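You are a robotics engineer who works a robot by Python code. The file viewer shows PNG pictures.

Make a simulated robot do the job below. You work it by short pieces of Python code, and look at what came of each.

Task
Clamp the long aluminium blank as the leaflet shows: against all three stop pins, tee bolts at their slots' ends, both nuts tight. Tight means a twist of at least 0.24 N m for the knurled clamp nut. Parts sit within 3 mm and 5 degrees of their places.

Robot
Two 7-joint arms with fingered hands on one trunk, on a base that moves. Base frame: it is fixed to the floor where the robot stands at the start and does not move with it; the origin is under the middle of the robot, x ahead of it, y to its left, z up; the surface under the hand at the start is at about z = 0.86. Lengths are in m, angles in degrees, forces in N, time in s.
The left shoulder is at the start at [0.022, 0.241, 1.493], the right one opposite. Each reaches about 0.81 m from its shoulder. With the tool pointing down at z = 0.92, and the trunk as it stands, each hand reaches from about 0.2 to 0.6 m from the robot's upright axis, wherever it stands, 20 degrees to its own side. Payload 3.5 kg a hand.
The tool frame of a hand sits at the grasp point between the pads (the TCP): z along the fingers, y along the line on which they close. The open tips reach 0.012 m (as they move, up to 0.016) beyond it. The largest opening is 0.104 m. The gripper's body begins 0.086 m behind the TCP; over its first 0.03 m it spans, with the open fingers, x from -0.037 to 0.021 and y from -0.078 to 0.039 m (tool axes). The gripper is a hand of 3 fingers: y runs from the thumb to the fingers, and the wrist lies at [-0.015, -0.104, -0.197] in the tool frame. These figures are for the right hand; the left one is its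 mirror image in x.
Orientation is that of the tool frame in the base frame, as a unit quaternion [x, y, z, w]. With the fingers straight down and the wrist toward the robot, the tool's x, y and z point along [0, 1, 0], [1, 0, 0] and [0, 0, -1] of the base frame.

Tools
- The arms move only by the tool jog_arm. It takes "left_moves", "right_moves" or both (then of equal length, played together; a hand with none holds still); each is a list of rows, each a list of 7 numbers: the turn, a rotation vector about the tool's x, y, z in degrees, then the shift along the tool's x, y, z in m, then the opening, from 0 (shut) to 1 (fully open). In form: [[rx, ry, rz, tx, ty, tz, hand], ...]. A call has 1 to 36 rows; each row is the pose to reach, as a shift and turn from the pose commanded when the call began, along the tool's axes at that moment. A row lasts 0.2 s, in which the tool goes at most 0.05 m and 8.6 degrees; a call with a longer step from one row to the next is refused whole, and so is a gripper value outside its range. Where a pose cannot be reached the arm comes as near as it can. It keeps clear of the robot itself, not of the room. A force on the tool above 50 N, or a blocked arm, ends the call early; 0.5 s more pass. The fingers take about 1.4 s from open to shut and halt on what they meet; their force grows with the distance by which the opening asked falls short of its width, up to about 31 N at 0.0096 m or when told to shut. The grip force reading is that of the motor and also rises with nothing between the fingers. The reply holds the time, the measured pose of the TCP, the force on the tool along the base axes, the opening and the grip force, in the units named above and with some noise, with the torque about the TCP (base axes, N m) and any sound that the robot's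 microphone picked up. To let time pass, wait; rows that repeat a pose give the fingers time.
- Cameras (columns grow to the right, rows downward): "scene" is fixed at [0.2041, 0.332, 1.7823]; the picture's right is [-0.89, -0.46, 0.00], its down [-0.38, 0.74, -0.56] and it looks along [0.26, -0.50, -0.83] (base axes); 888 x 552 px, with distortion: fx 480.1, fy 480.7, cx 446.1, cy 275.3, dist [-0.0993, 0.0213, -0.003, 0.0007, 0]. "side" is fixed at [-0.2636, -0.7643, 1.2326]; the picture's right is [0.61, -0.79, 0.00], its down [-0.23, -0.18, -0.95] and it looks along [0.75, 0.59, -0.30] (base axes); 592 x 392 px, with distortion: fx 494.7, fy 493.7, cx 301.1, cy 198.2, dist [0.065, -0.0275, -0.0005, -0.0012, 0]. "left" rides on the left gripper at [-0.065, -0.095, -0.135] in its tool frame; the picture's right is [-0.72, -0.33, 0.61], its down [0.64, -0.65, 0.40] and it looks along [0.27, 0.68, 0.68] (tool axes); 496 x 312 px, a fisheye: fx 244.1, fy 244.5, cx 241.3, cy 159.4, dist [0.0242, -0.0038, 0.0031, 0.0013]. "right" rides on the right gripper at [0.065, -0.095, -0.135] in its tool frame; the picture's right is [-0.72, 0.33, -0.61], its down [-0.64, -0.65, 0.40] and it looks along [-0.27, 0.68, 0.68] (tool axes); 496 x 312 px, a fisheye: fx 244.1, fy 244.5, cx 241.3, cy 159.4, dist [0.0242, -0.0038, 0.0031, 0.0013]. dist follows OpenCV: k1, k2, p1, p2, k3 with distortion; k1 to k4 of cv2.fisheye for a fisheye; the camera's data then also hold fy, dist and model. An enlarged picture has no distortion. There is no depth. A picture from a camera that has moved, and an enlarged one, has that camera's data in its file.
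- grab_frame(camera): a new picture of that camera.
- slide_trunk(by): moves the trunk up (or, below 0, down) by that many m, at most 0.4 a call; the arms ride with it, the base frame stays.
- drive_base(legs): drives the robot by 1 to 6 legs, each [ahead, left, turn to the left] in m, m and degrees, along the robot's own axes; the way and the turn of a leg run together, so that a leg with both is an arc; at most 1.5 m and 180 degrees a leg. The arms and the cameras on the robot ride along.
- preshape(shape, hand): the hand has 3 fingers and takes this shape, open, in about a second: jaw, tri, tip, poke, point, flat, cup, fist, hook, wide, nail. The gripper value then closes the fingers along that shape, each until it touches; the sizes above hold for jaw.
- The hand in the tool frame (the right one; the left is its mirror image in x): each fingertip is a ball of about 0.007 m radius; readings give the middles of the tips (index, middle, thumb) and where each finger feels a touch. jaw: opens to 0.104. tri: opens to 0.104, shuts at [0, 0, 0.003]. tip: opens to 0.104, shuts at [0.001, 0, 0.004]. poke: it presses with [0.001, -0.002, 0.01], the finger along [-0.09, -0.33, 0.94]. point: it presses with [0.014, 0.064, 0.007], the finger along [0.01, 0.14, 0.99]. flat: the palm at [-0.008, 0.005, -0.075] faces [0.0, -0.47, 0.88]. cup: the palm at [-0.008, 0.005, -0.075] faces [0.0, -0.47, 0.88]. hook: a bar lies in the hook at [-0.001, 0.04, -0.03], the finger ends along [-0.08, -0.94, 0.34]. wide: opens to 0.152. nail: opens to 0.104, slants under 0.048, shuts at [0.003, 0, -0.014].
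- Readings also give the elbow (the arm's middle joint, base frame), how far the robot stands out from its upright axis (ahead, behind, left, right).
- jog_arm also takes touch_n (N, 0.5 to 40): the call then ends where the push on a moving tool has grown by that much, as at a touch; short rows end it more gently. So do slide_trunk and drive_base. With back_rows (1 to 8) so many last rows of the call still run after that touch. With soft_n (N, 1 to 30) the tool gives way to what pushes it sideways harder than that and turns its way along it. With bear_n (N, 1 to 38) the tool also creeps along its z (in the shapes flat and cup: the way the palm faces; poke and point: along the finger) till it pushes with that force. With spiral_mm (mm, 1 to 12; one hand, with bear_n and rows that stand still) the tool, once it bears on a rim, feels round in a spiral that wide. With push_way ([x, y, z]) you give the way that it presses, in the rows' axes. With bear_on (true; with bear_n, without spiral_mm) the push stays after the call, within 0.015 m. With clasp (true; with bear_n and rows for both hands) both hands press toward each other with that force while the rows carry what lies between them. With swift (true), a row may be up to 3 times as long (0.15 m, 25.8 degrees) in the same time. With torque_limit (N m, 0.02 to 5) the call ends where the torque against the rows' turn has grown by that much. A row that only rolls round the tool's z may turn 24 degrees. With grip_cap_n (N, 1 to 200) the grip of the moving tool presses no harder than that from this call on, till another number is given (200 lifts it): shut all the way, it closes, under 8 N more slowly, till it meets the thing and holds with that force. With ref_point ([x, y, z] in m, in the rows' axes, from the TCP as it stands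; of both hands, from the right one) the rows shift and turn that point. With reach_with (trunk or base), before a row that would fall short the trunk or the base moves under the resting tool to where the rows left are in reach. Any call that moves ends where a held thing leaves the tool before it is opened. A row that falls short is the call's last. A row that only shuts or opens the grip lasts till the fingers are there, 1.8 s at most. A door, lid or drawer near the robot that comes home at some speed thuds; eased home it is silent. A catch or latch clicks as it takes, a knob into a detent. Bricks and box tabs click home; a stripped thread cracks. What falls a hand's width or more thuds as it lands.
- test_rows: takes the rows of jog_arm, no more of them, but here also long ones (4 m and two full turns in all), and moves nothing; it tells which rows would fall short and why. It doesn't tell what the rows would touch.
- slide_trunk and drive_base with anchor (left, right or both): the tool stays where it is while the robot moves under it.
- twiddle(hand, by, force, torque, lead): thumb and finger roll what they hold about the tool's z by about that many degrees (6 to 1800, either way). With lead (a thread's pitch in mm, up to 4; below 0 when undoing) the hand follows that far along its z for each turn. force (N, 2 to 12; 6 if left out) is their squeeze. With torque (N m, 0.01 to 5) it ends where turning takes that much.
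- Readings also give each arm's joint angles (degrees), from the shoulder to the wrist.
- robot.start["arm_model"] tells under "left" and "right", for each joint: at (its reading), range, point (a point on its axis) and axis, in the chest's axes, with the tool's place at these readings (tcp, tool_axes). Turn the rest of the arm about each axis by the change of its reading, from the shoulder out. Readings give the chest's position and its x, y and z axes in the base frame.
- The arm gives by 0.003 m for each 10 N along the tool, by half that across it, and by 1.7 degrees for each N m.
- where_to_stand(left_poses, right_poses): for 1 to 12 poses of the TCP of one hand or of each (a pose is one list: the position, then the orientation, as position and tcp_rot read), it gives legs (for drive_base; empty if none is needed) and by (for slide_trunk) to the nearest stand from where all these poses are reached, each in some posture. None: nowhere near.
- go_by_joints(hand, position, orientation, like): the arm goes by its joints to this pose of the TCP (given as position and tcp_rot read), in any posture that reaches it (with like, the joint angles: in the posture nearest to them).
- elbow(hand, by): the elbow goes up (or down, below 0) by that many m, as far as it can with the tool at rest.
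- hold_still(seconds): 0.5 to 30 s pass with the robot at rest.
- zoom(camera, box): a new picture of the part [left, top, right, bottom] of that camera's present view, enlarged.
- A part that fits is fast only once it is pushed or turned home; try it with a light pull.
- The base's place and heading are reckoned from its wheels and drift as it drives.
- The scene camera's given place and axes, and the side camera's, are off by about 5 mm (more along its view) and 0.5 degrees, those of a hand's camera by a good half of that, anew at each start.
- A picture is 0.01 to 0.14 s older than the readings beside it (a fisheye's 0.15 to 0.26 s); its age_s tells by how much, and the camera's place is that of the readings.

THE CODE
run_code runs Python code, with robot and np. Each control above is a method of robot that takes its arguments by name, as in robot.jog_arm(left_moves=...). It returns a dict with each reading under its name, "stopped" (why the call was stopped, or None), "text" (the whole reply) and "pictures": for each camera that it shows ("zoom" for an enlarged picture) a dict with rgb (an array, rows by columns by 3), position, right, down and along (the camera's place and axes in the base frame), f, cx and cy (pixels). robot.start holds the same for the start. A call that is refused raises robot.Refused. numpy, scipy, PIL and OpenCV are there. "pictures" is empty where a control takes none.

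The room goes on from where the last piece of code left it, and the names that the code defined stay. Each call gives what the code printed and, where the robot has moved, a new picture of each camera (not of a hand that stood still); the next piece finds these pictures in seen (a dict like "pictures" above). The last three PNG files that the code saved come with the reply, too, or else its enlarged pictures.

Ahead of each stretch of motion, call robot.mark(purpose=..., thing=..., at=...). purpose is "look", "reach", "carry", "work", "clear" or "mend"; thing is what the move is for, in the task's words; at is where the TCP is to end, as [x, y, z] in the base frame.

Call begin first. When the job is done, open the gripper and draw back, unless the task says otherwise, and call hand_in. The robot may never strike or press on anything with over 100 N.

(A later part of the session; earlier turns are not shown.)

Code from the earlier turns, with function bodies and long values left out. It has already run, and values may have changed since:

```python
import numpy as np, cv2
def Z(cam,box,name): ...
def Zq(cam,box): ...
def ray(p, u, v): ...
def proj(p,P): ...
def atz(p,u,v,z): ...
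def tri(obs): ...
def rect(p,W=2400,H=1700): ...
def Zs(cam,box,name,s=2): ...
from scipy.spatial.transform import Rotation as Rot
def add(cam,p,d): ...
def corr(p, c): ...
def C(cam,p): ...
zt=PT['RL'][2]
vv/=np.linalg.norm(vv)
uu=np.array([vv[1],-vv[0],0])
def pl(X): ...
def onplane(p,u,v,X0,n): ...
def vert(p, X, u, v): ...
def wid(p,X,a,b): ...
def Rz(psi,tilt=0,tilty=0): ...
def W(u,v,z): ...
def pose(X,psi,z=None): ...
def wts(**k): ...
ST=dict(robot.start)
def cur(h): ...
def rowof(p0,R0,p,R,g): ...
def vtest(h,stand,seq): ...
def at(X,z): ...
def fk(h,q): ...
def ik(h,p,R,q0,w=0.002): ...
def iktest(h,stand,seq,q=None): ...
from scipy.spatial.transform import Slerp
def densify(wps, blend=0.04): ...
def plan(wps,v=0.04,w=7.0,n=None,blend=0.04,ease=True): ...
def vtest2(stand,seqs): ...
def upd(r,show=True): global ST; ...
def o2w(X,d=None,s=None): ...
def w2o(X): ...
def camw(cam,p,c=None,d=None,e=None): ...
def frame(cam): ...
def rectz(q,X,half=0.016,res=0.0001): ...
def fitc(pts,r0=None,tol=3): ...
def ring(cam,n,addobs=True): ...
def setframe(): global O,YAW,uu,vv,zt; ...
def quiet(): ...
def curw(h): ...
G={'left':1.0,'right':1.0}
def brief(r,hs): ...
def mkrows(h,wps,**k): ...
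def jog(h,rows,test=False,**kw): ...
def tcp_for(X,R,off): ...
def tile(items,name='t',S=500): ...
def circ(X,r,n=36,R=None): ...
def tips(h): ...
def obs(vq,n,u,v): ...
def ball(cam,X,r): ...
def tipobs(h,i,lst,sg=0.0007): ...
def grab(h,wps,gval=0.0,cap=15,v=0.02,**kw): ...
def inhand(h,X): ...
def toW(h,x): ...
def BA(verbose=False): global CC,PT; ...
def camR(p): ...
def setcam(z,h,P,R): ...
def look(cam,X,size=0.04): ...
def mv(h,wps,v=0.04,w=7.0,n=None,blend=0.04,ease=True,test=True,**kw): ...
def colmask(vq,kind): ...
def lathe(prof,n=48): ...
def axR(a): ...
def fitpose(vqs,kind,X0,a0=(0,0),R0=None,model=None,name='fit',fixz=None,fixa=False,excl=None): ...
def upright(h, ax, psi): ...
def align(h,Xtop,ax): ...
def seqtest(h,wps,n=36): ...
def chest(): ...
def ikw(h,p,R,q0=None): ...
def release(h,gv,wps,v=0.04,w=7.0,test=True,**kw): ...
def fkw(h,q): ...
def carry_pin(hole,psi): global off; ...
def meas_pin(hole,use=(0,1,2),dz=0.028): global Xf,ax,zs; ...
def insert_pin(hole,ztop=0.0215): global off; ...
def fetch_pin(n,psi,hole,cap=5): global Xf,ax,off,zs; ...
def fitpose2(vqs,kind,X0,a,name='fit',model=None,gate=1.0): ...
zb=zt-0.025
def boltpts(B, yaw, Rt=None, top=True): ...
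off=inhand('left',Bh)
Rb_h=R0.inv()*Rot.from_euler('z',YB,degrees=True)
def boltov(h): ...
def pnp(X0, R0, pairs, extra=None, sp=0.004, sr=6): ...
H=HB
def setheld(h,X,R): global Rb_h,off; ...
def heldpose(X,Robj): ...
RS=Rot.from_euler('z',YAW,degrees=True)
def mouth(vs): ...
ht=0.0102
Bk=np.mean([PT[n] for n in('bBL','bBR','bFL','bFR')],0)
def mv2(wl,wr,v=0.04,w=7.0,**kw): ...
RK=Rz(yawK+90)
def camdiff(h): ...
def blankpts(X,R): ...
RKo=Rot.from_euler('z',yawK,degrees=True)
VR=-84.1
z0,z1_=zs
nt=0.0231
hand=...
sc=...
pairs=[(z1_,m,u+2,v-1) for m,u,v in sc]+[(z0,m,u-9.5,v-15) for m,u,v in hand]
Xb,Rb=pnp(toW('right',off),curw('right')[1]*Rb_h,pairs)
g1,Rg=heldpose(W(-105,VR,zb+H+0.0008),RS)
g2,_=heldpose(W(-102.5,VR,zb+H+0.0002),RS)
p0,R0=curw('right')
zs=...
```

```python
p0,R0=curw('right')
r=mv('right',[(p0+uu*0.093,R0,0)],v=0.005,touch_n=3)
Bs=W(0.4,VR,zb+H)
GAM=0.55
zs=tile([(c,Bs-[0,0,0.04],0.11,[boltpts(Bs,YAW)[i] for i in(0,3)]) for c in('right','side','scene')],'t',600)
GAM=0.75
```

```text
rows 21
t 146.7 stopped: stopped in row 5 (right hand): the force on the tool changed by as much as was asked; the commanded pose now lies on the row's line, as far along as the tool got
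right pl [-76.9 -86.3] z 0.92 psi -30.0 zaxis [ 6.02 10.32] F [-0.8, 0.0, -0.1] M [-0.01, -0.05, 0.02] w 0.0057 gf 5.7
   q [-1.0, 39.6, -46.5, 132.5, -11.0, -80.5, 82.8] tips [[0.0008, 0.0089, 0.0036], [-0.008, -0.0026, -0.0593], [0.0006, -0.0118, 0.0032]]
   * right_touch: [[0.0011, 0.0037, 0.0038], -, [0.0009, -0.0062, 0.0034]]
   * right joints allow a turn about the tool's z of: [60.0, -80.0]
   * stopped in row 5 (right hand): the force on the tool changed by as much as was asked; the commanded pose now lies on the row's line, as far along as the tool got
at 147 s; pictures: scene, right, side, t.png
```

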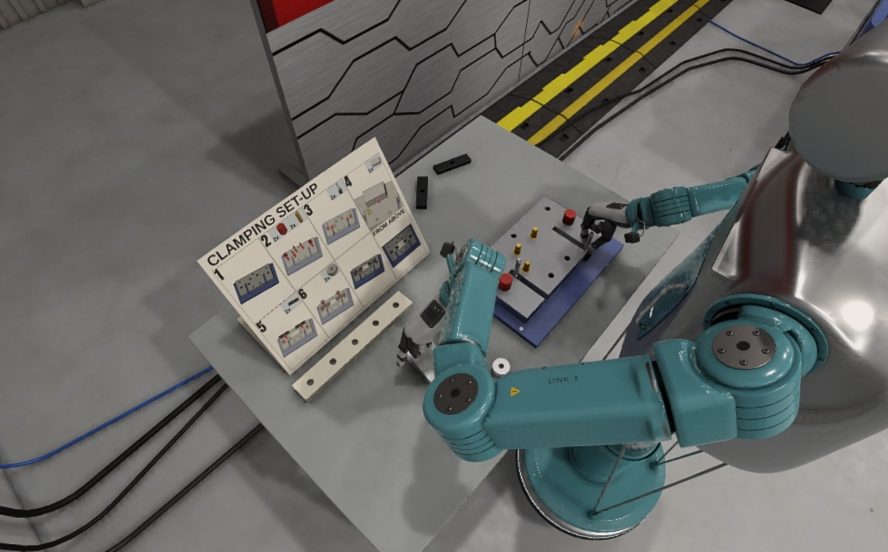

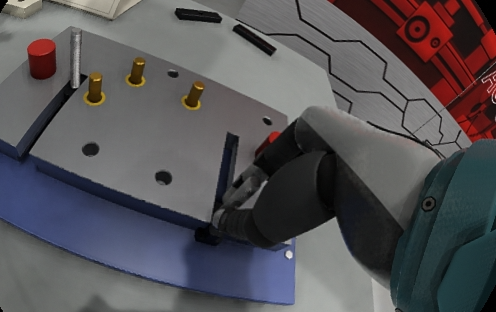

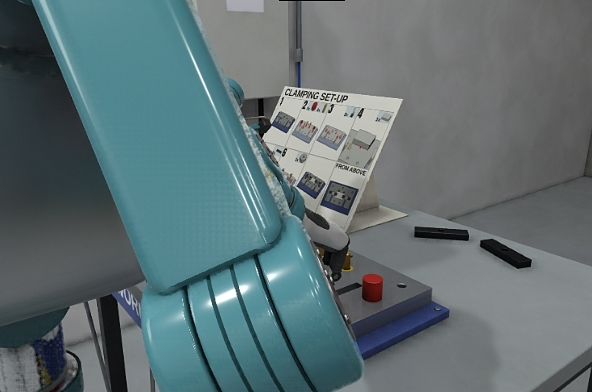

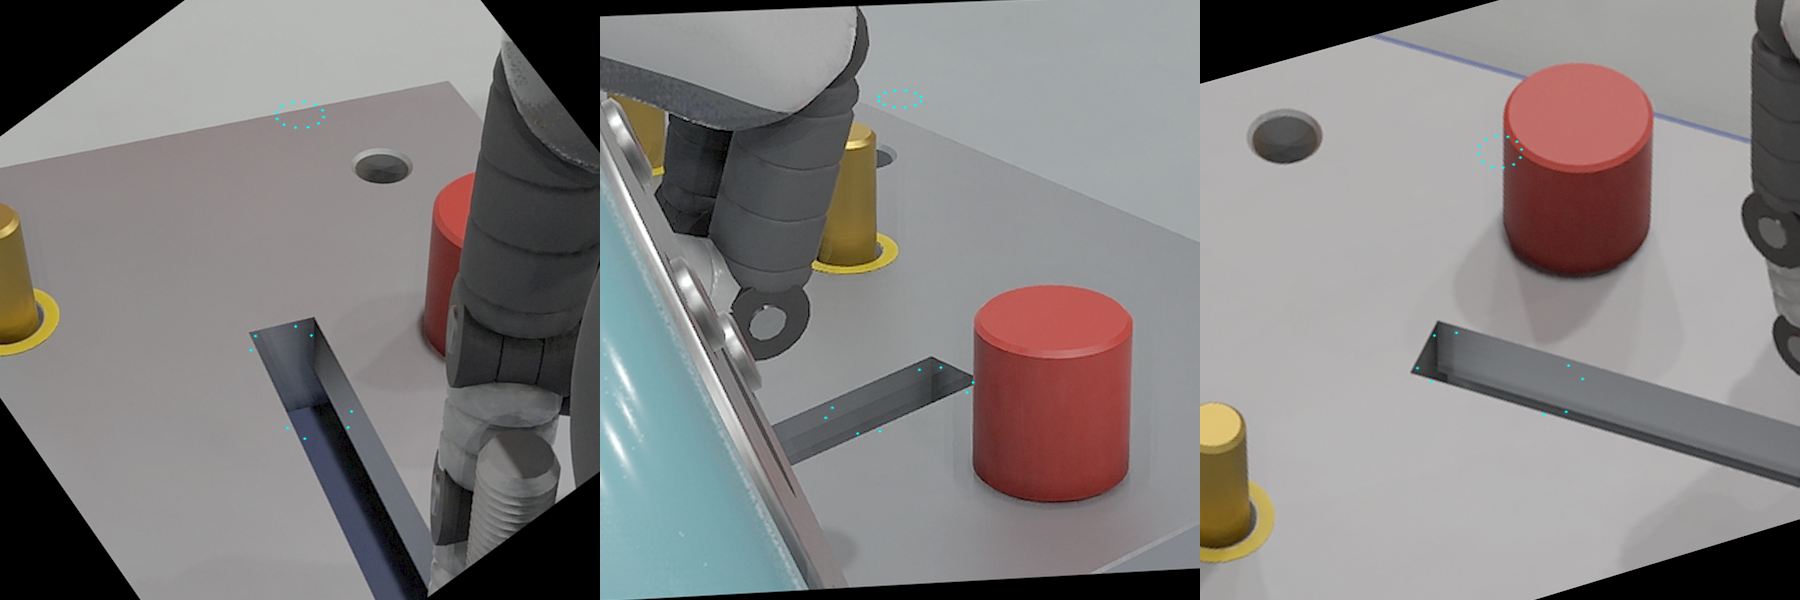

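```python
GAM=0.5
zs=tile([(c,toW('right',off)-[0,0,0.047],0.10,boltpts(W(-78,VR,zb+H),YAW)+[[m] for m in mouth(VR)]) for c in('right','scene')],'t',800)
GAM=0.75
```

```text
at 147 s; pictures: t.png
```

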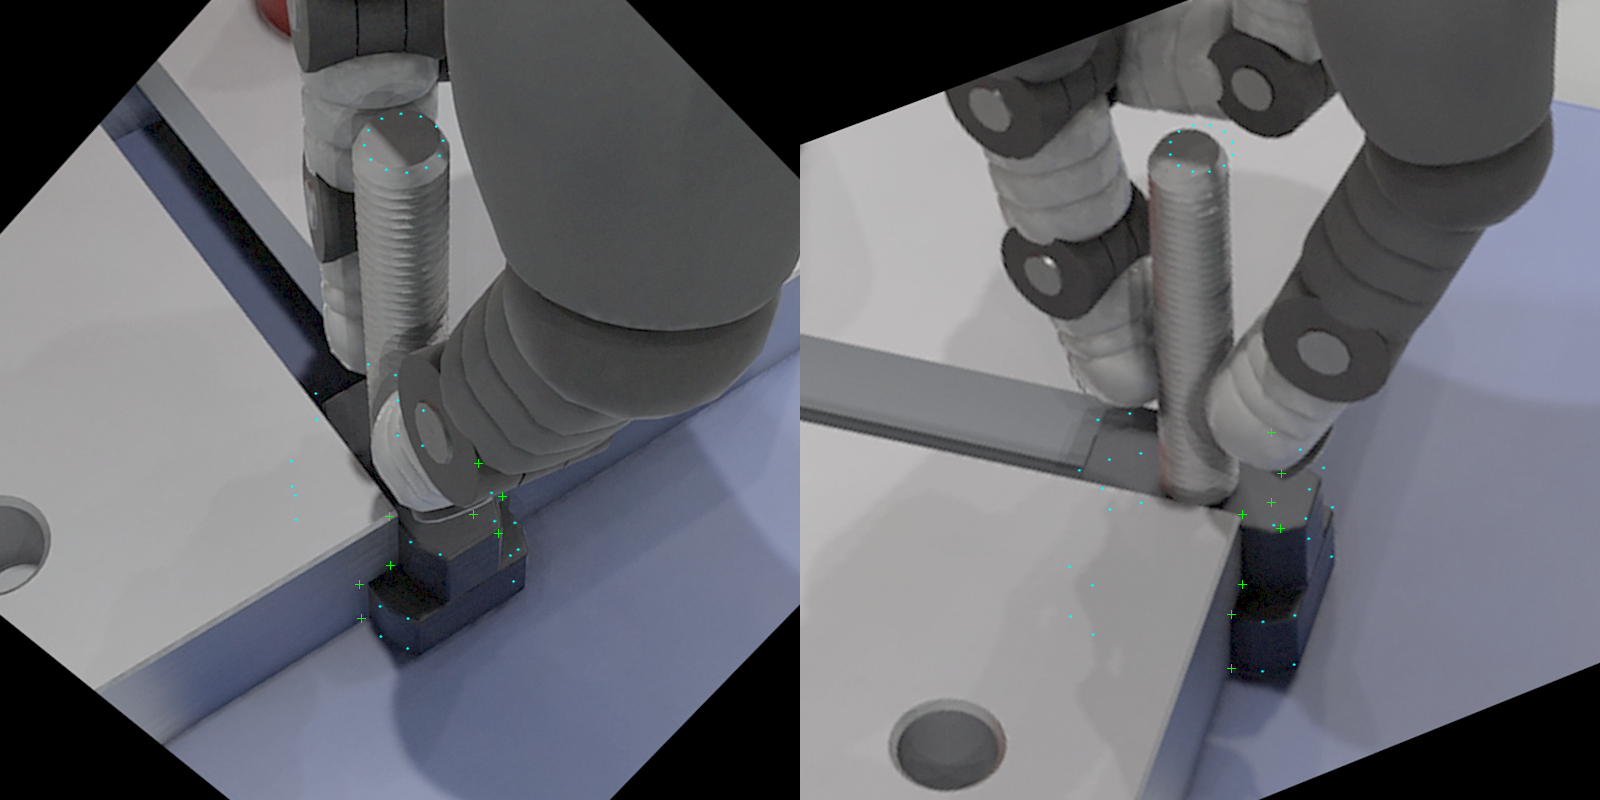

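```python
robot.mark(purpose='work',thing='tee bolt',at=w2o(W(0,VR,0.92)).tolist())
p0,R0=curw('right');a=np.array([0,0,1.])+np.tan(np.radians(2.5))*uu;Q,_=Rot.align_vectors([[0,0,1.]],[a/np.linalg.norm(a)])
R1=Q*R0
r=mv('right',[(p0-uu*0.0012,R1,0,0.0),(p0+uu*0.015,R1,0)],v=0.004,w=1.5,touch_n=3.5)
GAM=0.5
zs=tile([(c,toW('right',off)-[0,0,0.047],0.10,[boltpts(W(pl(curw('right')[0])[0]-1,VR,zb+H),YAW)[i] for i in(0,3)]) for c in('right','scene')],'t',600)
GAM=0.75
```

```text
rows 9
t 148.9 stopped: None
right pl [-63.3 -85.6] z 0.9204 psi -30.0 zaxis [7.9  9.98] F [-0.5, 0.3, 0.3] M [-0.01, 0.0, -0.03] w 0.0044 gf 5.9
   q [-0.3, 39.2, -46.0, 130.9, -12.0, -78.4, 82.7] tips [[0.0008, 0.0089, 0.0036], [-0.008, -0.0026, -0.0593], [0.0006, -0.0118, 0.0032]]
   * right_touch: [[0.0007, 0.0026, 0.0038], -, [0.001, -0.0064, 0.003]]
   * right joints allow a turn about the tool's z of: [60.0, -80.0]
at 149 s; pictures: scene, right, side, t.png
```

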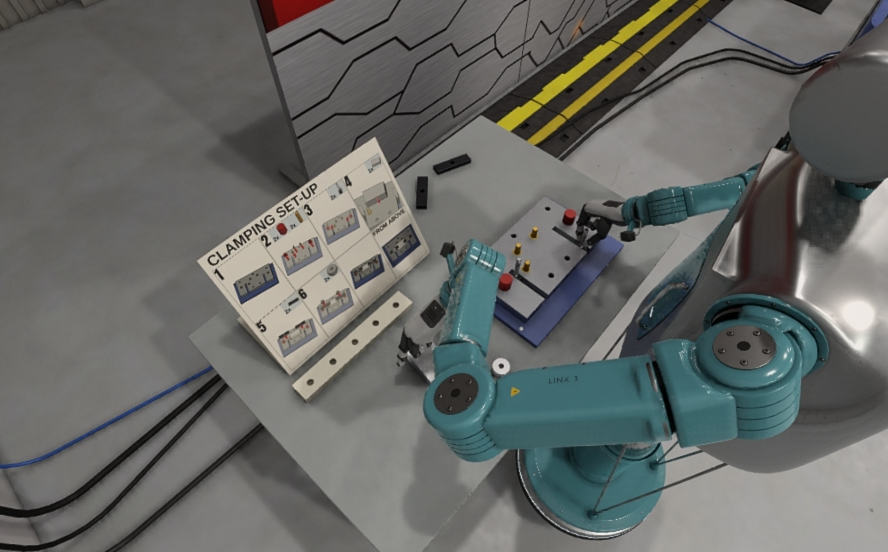

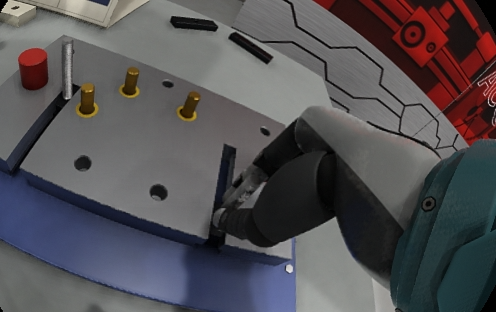

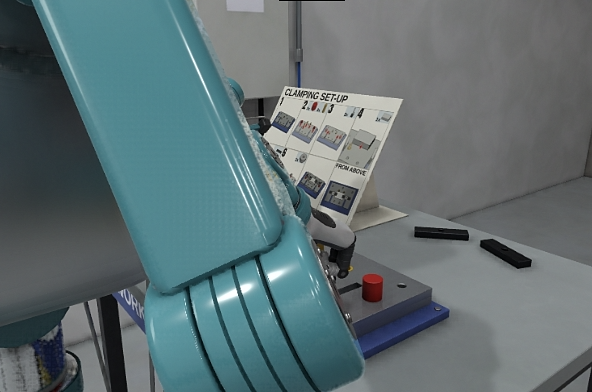

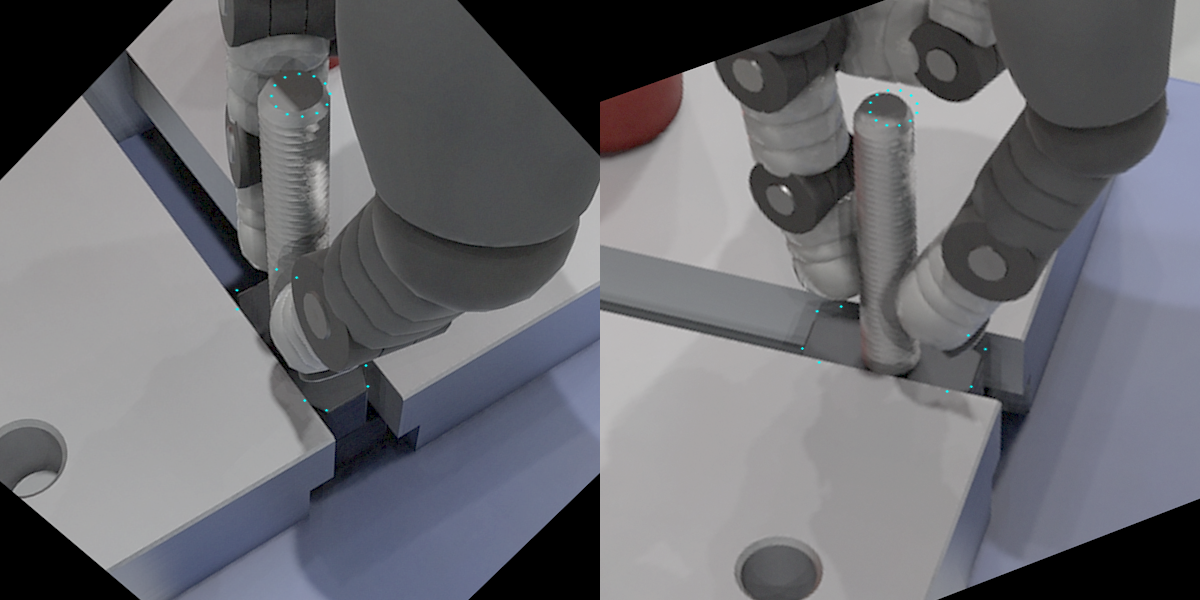

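```python
p0,R0=curw('right')
r=mv('right',[(p0+uu*0.004+[0,0,0.0005],R0,0,0.001),(p0+uu*0.069+[0,0,0.0005],R0,0)],v=0.005,touch_n=3.5)
GAM=0.5
zs=tile([(c,Bs-[0,0,0.04],0.10,[boltpts(Bs,YAW)[i] for i in(0,3)]) for c in('right','side','scene')],'t',600)
GAM=0.75
```

```text
rows 17
t 152.9 stopped: stopped in row 17 (right hand): the force on the tool changed by as much as was asked; the commanded pose now lies on the row's line, as far along as the tool got
right pl [  1.4 -84.7] z 0.9211 psi -30.0 zaxis [7.86 9.83] F [-1.5, 0.9, -0.9] M [-0.01, 0.01, -0.01] w 0.005 gf 6.1
   q [9.2, 36.1, -43.5, 121.2, -3.5, -75.7, 78.1] tips [[0.0011, 0.0068, 0.004], [-0.008, -0.0026, -0.0593], [-0.0004, -0.0133, 0.0031]]
   * right_touch: [[0.001, 0.0022, 0.0037], -, [0.0002, -0.007, 0.003]]
   * right joints allow a turn about the tool's z of: [70.0, -70.0]
   * stopped in row 17 (right hand): the force on the tool changed by as much as was asked; the commanded pose now lies on the row's line, as far along as the tool got
at 153 s; pictures: scene, right, side, t.png
```

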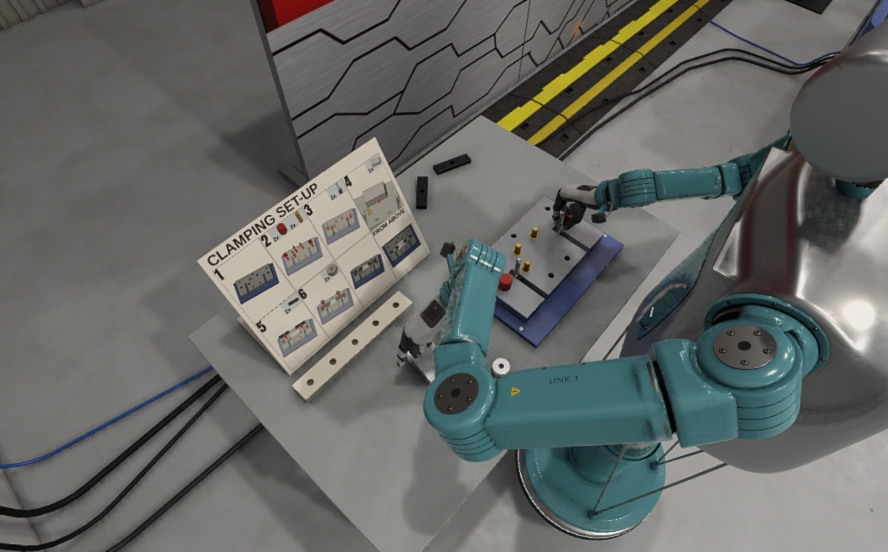

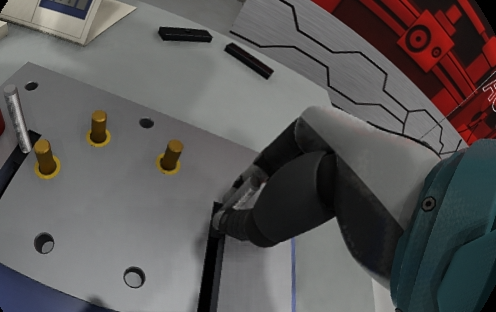

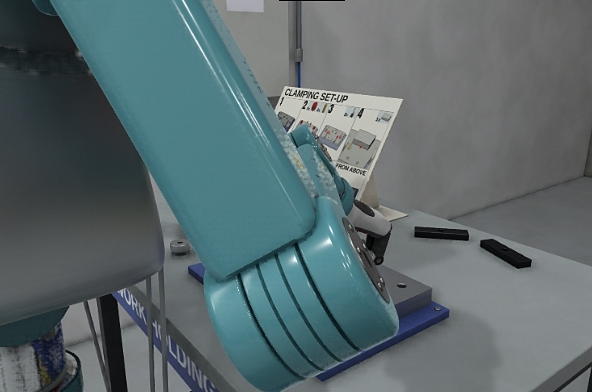

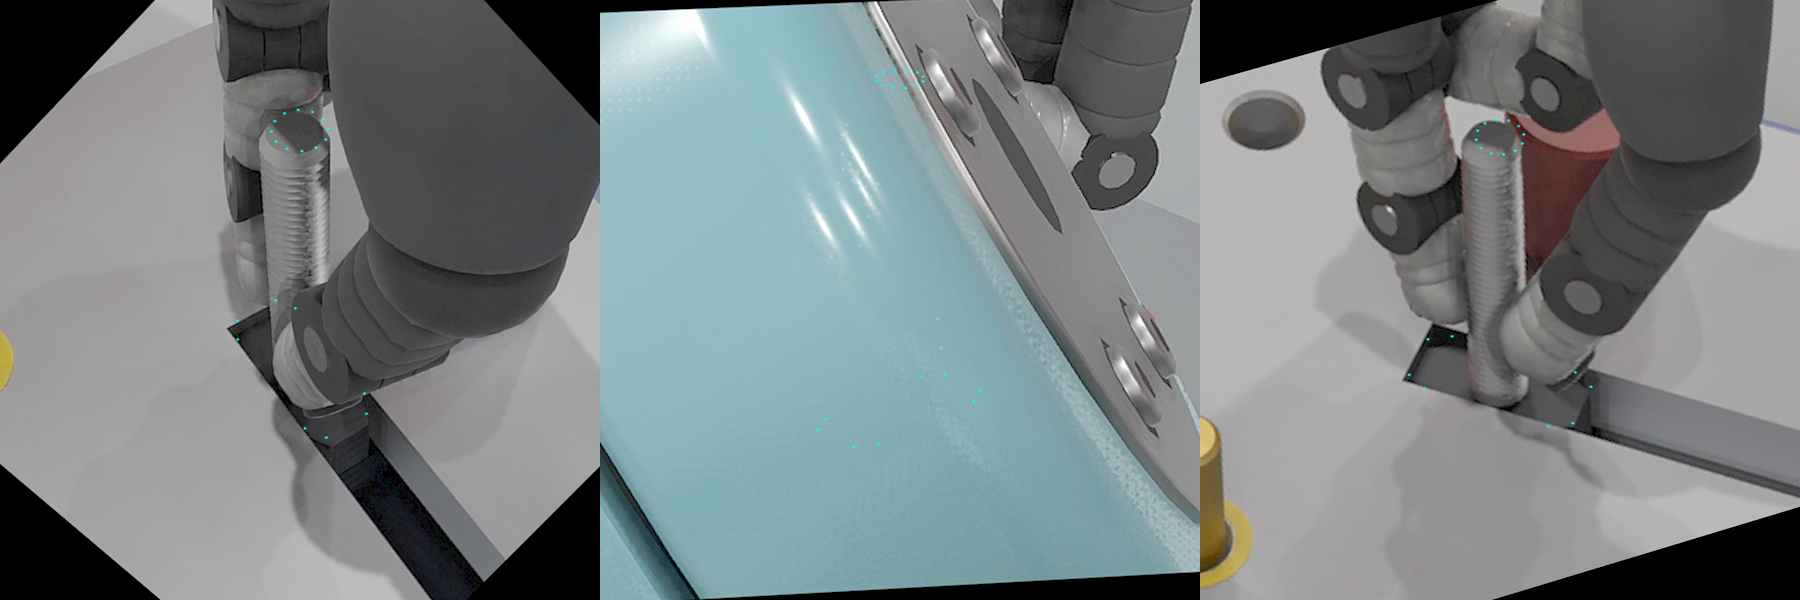

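```python
p1,R1=curw('right')
robot.mark(purpose='clear',thing='tee bolt',at=w2o(W(150,-250,1.0)).tolist())
jog('right',[[0,0,0,0,0,0,0.25]])
gK=tcp_for(at(Bk,0.879),RK,[0.001,-0.001,0.0035])-uu*0.001
robot.mark(purpose='reach',thing='aluminium blank',at=w2o(gK).tolist())
r=upd(robot.preshape(shape='jaw',hand='left'),False);G['left']=1.0
p1,R1=curw('right');Rw=Rz(-8)
r=mv2([(at(gK,0.915),RK,0.85,0.005),(gK,RK,0.72)],[(at(p1,1.0),R1,0.3,(0.025,0.05)),(W(150,-250,1.0),Rw,1.0)])
print('err',(pl(curw('left')[0])-pl(gK)).round(1))
zk=tile([(c,Bk-[0,0,0.01],0.14,[[m] for m in blankpts(Bk,RKo)]+[[t] for t in tips('left')]) for c in('left','side')],'t',600)
```

```text
t 154.6 stopped: None
right pl [  3.  -85.9] z 0.921 psi -30.0 zaxis [7.86 9.83] F [0.2, 0.1, 0.7] M [0.01, 0.0, 0.0] w 0.0251 gf 0.0
   q [9.2, 36.1, -43.5, 121.2, -3.5, -75.7, 78.1] tips [[0.0003, 0.0202, 0.0043], [-0.0088, -0.0038, -0.0497], [-0.0003, -0.0212, 0.0028]]
   * left_mean force: [-0.07, 0.02, 0.14]
   * right_mean force: [-0.67, 0.24, -0.08]
   * right joints allow a turn about the tool's z of: [70.0, -70.0]
rows 10
t 158.0 stopped: None
left pl [ 16.3 356.1] z 0.8821 psi 65.5 zaxis [0. 0.] F [-0.1, -0.2, 0.1] M [0.02, 0.0, -0.02] w 0.0765 gf 0.1
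   q [56.1, 32.8, -88.7, 88.1, 33.8, -98.7, 137.9] tips [[-0.0059, 0.0439, 0.0042], [0.0108, 0.0448, 0.0041], [-0.0005, -0.0459, 0.0025]]
right pl [ 148.4 -249.1] z 1.0015 psi -7.7 zaxis [0.42 0.22] F [-0.4, -0.3, -0.4] M [0.02, -0.02, 0.01] w 0.0967 gf 0.2
   q [33.5, 52.1, -34.1, 96.3, 42.9, -61.7, 26.5] tips [[0.0002, 0.057, 0.0027], [-0.0083, -0.0026, -0.0465], [-0.0001, -0.0573, 0.0019]]
   * left joints allow a turn about the tool's z of: [130.0, -70.0]
   * right joints allow a turn about the tool's z of: [90.0, -100.0]
err [-0.   0.7 -0.4]
at 160 s; pictures: scene, right, left, side, t.png
```

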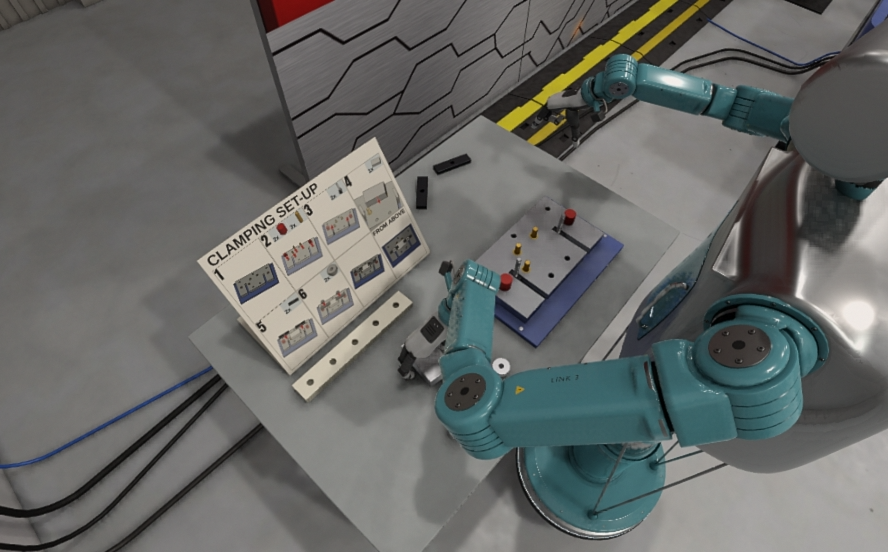

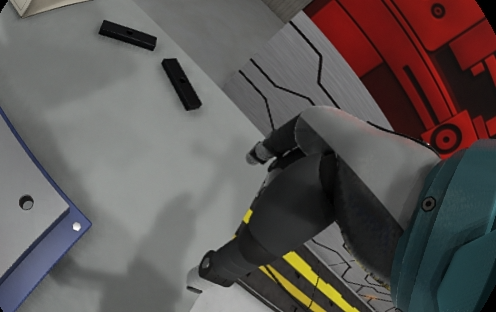

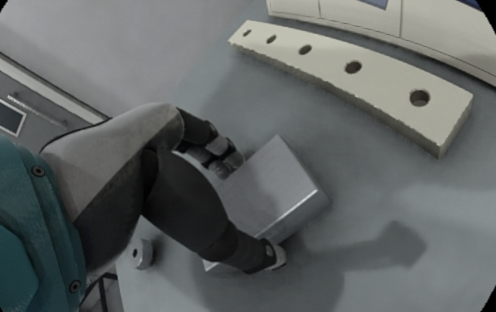

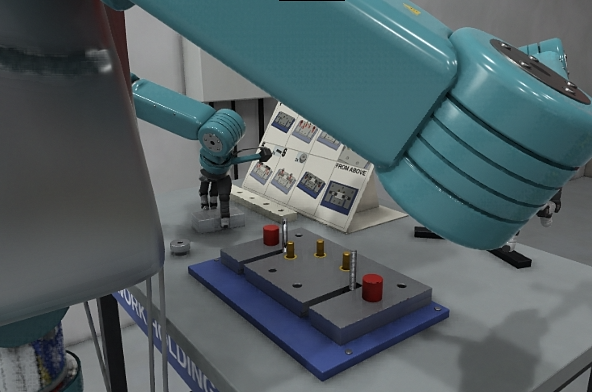

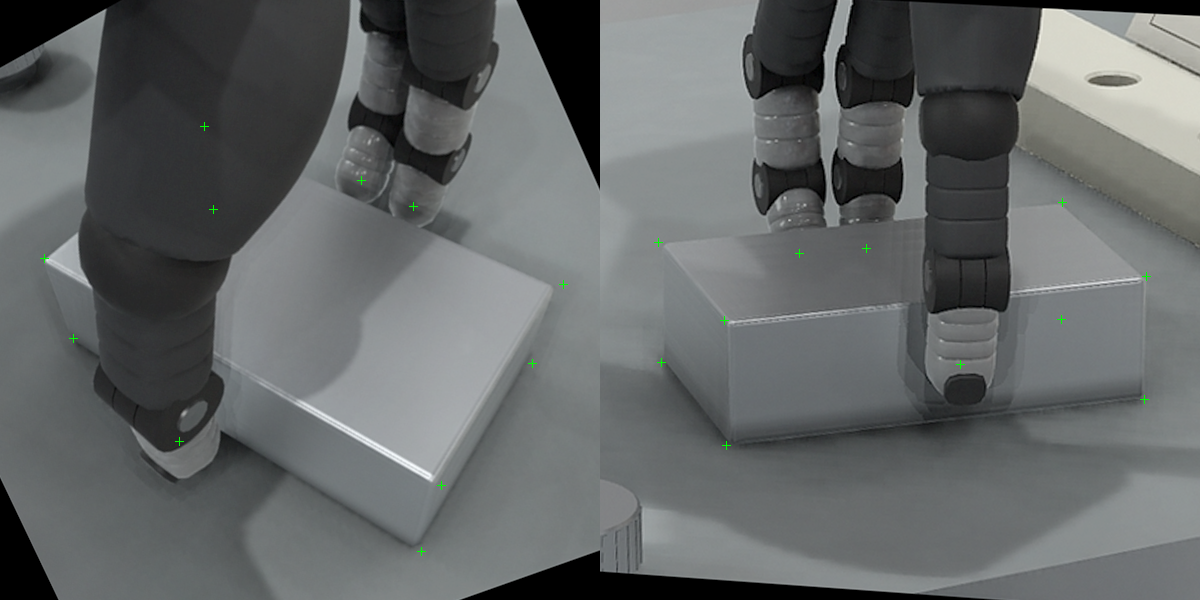

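```python
r=jog('left',[[0,0,0,0,0,0,0]],grip_cap_n=12)
setheld('left',Bk,RKo);p0,R0=curw('left')
robot.mark(purpose='carry',thing='aluminium blank',at=w2o(W(0,0,0.922)).tolist())
r=mv('left',[(p0+[0,0,0.014],R0,0)],v=0.008)
def blankpts(X,R):
    return X+R.apply(np.array([[a*0.05,b*0.029,c] for c in(0,-0.03) for a,b in((1,1),(1,-1),(-1,-1),(-1,1))]))
def blankov(): return [[m] for m in blankpts(toW('left',off),curw('left')[1]*Rb_h)]
zk=tile([(c,toW('left',off)-[0,0,0.01],0.14,blankov()) for c in('left','side')],'t',700)
```

```text
t 164.0 stopped: None
left pl [ 16.4 356.5] z 0.8822 psi 65.7 zaxis [0. 0.] F [1.0, 0.4, 0.2] M [0.02, -0.01, 0.01] w 0.0514 gf 11.7
   q [56.1, 32.9, -88.7, 88.1, 33.8, -98.8, 137.9] tips [[-0.0051, 0.0294, 0.0041], [0.0104, 0.0302, 0.0036], [-0.0009, -0.0371, 0.0033]]
   * left_mean force: [0.12, 0.38, 0.01]
   * left_touch: [[-0.0055, 0.0259, 0.0037], [0.0114, 0.0262, 0.0035], [-0.0002, -0.0318, 0.0022]]
   * right_mean force: [-0.15, -0.03, -0.22]
   * left joints allow a turn about the tool's z of: [130.0, -70.0]
rows 4
t 165.5 stopped: None
left pl [ 15.8 355.7] z 0.896 psi 65.5 zaxis [0. 0.] F [-0.7, -0.4, -4.2] M [0.03, -0.05, 0.01] w 0.051 gf 11.4
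   q [56.9, 33.8, -87.8, 90.7, 34.5, -100.9, 137.8] tips [[-0.0051, 0.0294, 0.0041], [0.0112, 0.0302, 0.004], [-0.0001, -0.0382, 0.003]]
   * left_touch: [[-0.0068, 0.0249, 0.0041], [0.0112, 0.0254, 0.0042], [-0.001, -0.0332, 0.0031]]
   * left joints allow a turn about the tool's z of: [130.0, -60.0]
at 168 s; pictures: scene, left, side, t.png
```

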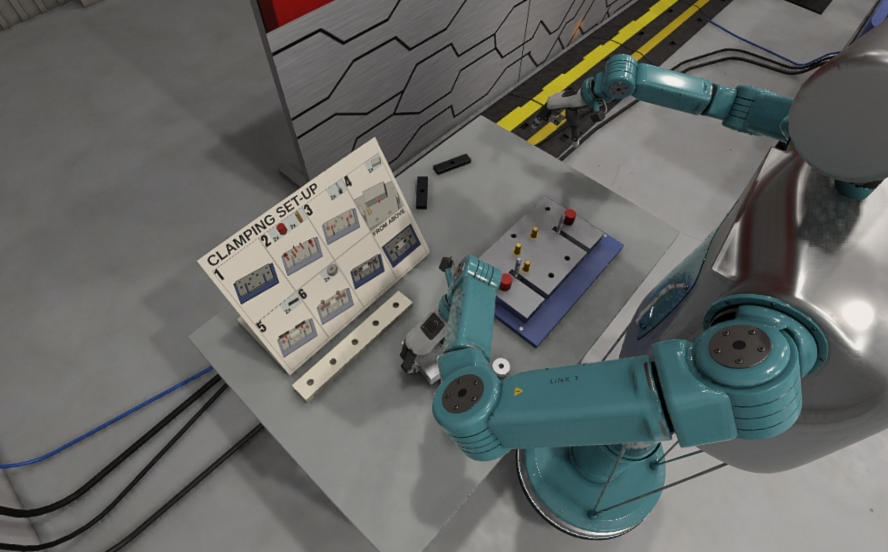

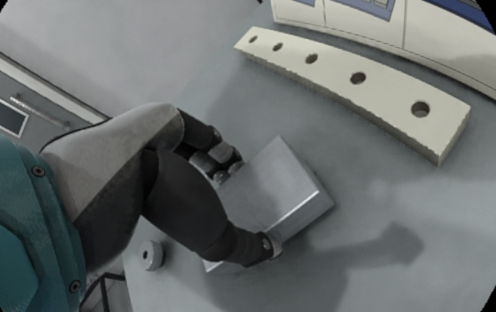

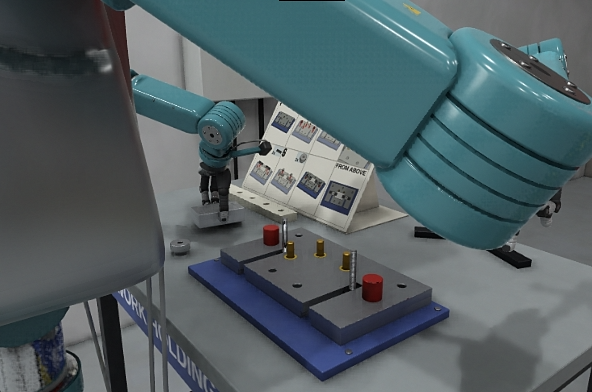

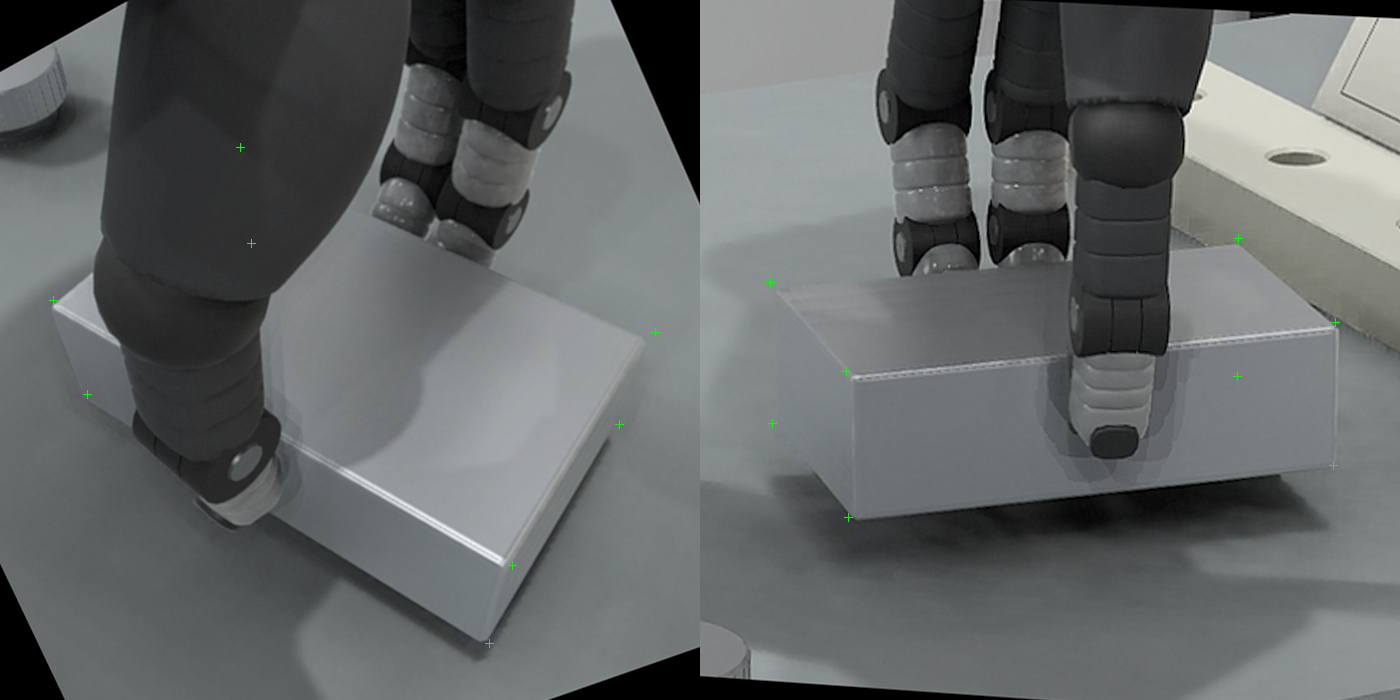

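```python
RKt=Rot.from_euler('z',YAW-90,degrees=True)
g,Rg=heldpose(W(-6,-6,zt+0.030+0.005),RKt);p0,R0=curw('left')
Rm=Slerp([0,1],Rot.concatenate([R0,Rg]))(0.2)
r=mv('left',[(at(p0,0.998)-vv*0.02,Rm,0,(0.06,0.08)),(at(g,0.998),Rg,0,(0.03,0.03)),(g,Rg,0)],v=0.03,w=6)
zk=tile([(c,toW('left',off)-[0,0,0.012],0.15,blankov()) for c in('left','side','scene')],'t',650)
```

```text
rows 20
t 174.3 stopped: None
left pl [-2.9 -5.1] z 0.9274 psi -14.6 zaxis [-0.09 -0.07] F [-0.5, 0.1, -4.0] M [-0.01, -0.02, -0.04] w 0.0505 gf 11.8
   q [61.6, -1.7, -100.5, 87.9, 21.6, -82.8, 96.1] tips [[-0.0051, 0.0294, 0.0041], [0.0112, 0.0302, 0.004], [-0.0001, -0.0382, 0.003]]
   * left_touch: [[-0.0062, 0.0251, 0.004], [0.0112, 0.0246, 0.0043], [-0.0011, -0.0335, 0.003]]
   * left joints allow a turn about the tool's z of: [70.0, -50.0]
at 177 s; pictures: scene, left, side, t.png
```

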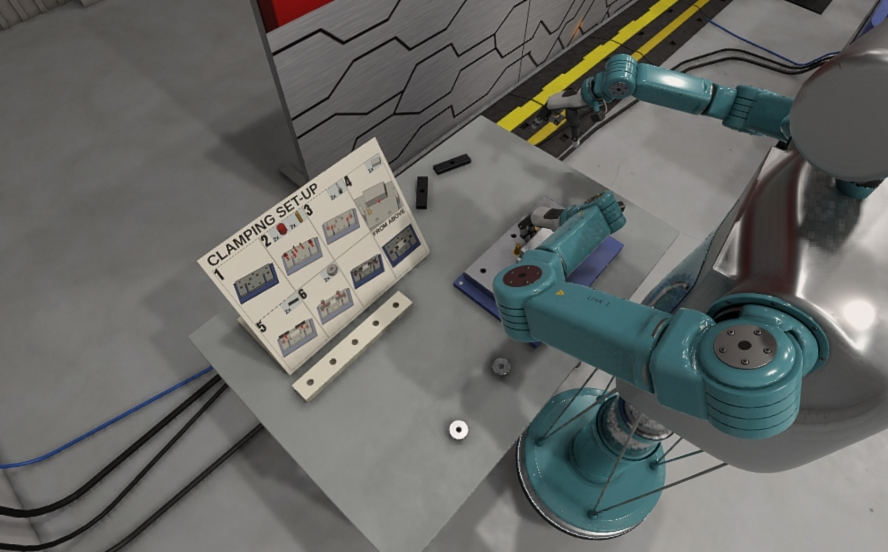

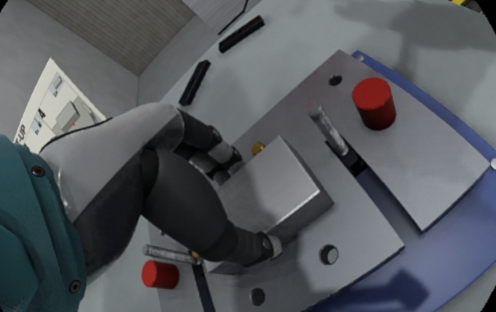

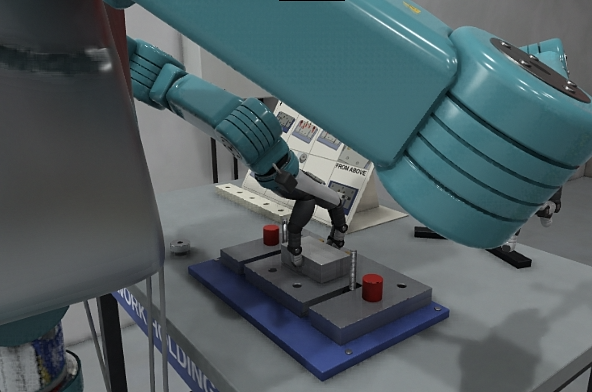

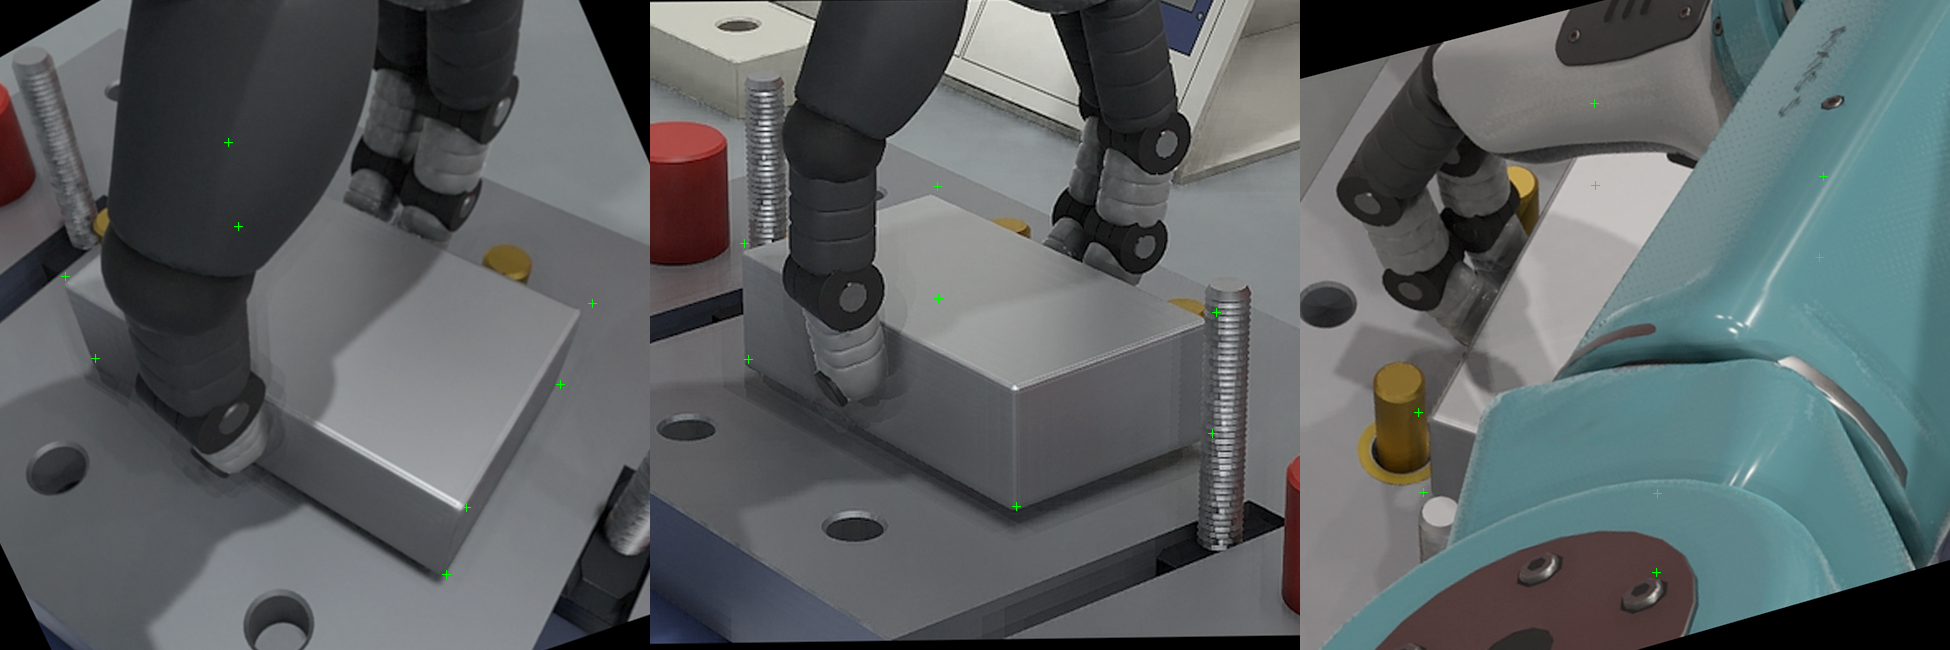

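```python
a,b=0.0496,0.0286
sd=[([a,-b,-.0004],367,388),([a,b,-.0004],555,320),([-a,b,-.0004],284,195),([-a,-b,-.0004],94,252),([a,-b,-.0296],366,509),([-a,-b,-.0296],96,365)]
pairs=[(zk[1],m,u,v) for m,u,v in sd]+[(zk[2],[-a,b,-.0004],132,418)]
Xk,Rk=pnp(toW('left',off),curw('left')[1]*Rb_h,pairs)
print(np.array([pl(m) for m in blankpts(Xk,Rk)]).round(1))
setheld('left',Xk,Rk)
g1,Rg=heldpose(W(-3.5,-3,zt+0.030+0.0015),RKt);g2,_=heldpose(W(-3,-2.5,zt+0.030-0.002),RKt)
r=mv('left',[(g1,Rg,0,0.001),(g2,Rg,0)],v=0.002,w=1.5,touch_n=3)
print('expected',pl(toW('left',off)).round(1))
Ideal=[[m] for m in blankpts(W(0.3,0.4,zt+0.03),RKt)]
zk=tile([(c,toW('left',off)-[0,0,0.012],0.15,Ideal) for c in('left','side','scene')],'t',650)
```

```text
res [-0.4 -0.6  6.7 -0.1 -1.6  0.6 -1.2 -0.2 -0.3  0.9 -0.   0.4 -1.4 -1.4]
at [-6.4 -6.1 34.2] yaw rel -89.3 tilt(u,v) [0.3 0.3]
[[ 23.2 -55.8  34.3]
 [-34.8 -56.4  34.6]
 [-36.   43.5  34.2]
 [ 22.   44.2  33.9]
 [ 23.  -55.9   4.3]
 [-35.  -56.6   4.6]
 [-36.2  43.4   4.2]
 [ 21.8  44.1   3.9]]
rows 7
t 181.5 stopped: stopped in row 7 (left hand): the force on the tool changed by as much as was asked; the commanded pose now lies on the row's line, as far along as the tool got
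left pl [-0.5 -2.8] z 0.9228 psi -15.1 zaxis [0.34 0.12] F [-0.3, 0.6, -3.7] M [-0.01, 0.03, 0.0] w 0.0509 gf 11.8
   q [61.4, -1.3, -100.9, 87.4, 21.1, -81.9, 95.5] tips [[-0.004, 0.0294, 0.004], [0.0102, 0.0303, 0.0041], [-0.0001, -0.0382, 0.003]]
   * left_touch: [[-0.0051, 0.026, 0.0041], [0.0096, 0.0248, 0.0036], [-0.0007, -0.0333, 0.0026]]
   * left joints allow a turn about the tool's z of: [70.0, -50.0]
   * stopped in row 7 (left hand): the force on the tool changed by as much as was asked; the commanded pose now lies on the row's line, as far along as the tool got
expected [-4.1 -3.8 29.6]
at 184 s; pictures: scene, left, side, t.png
```

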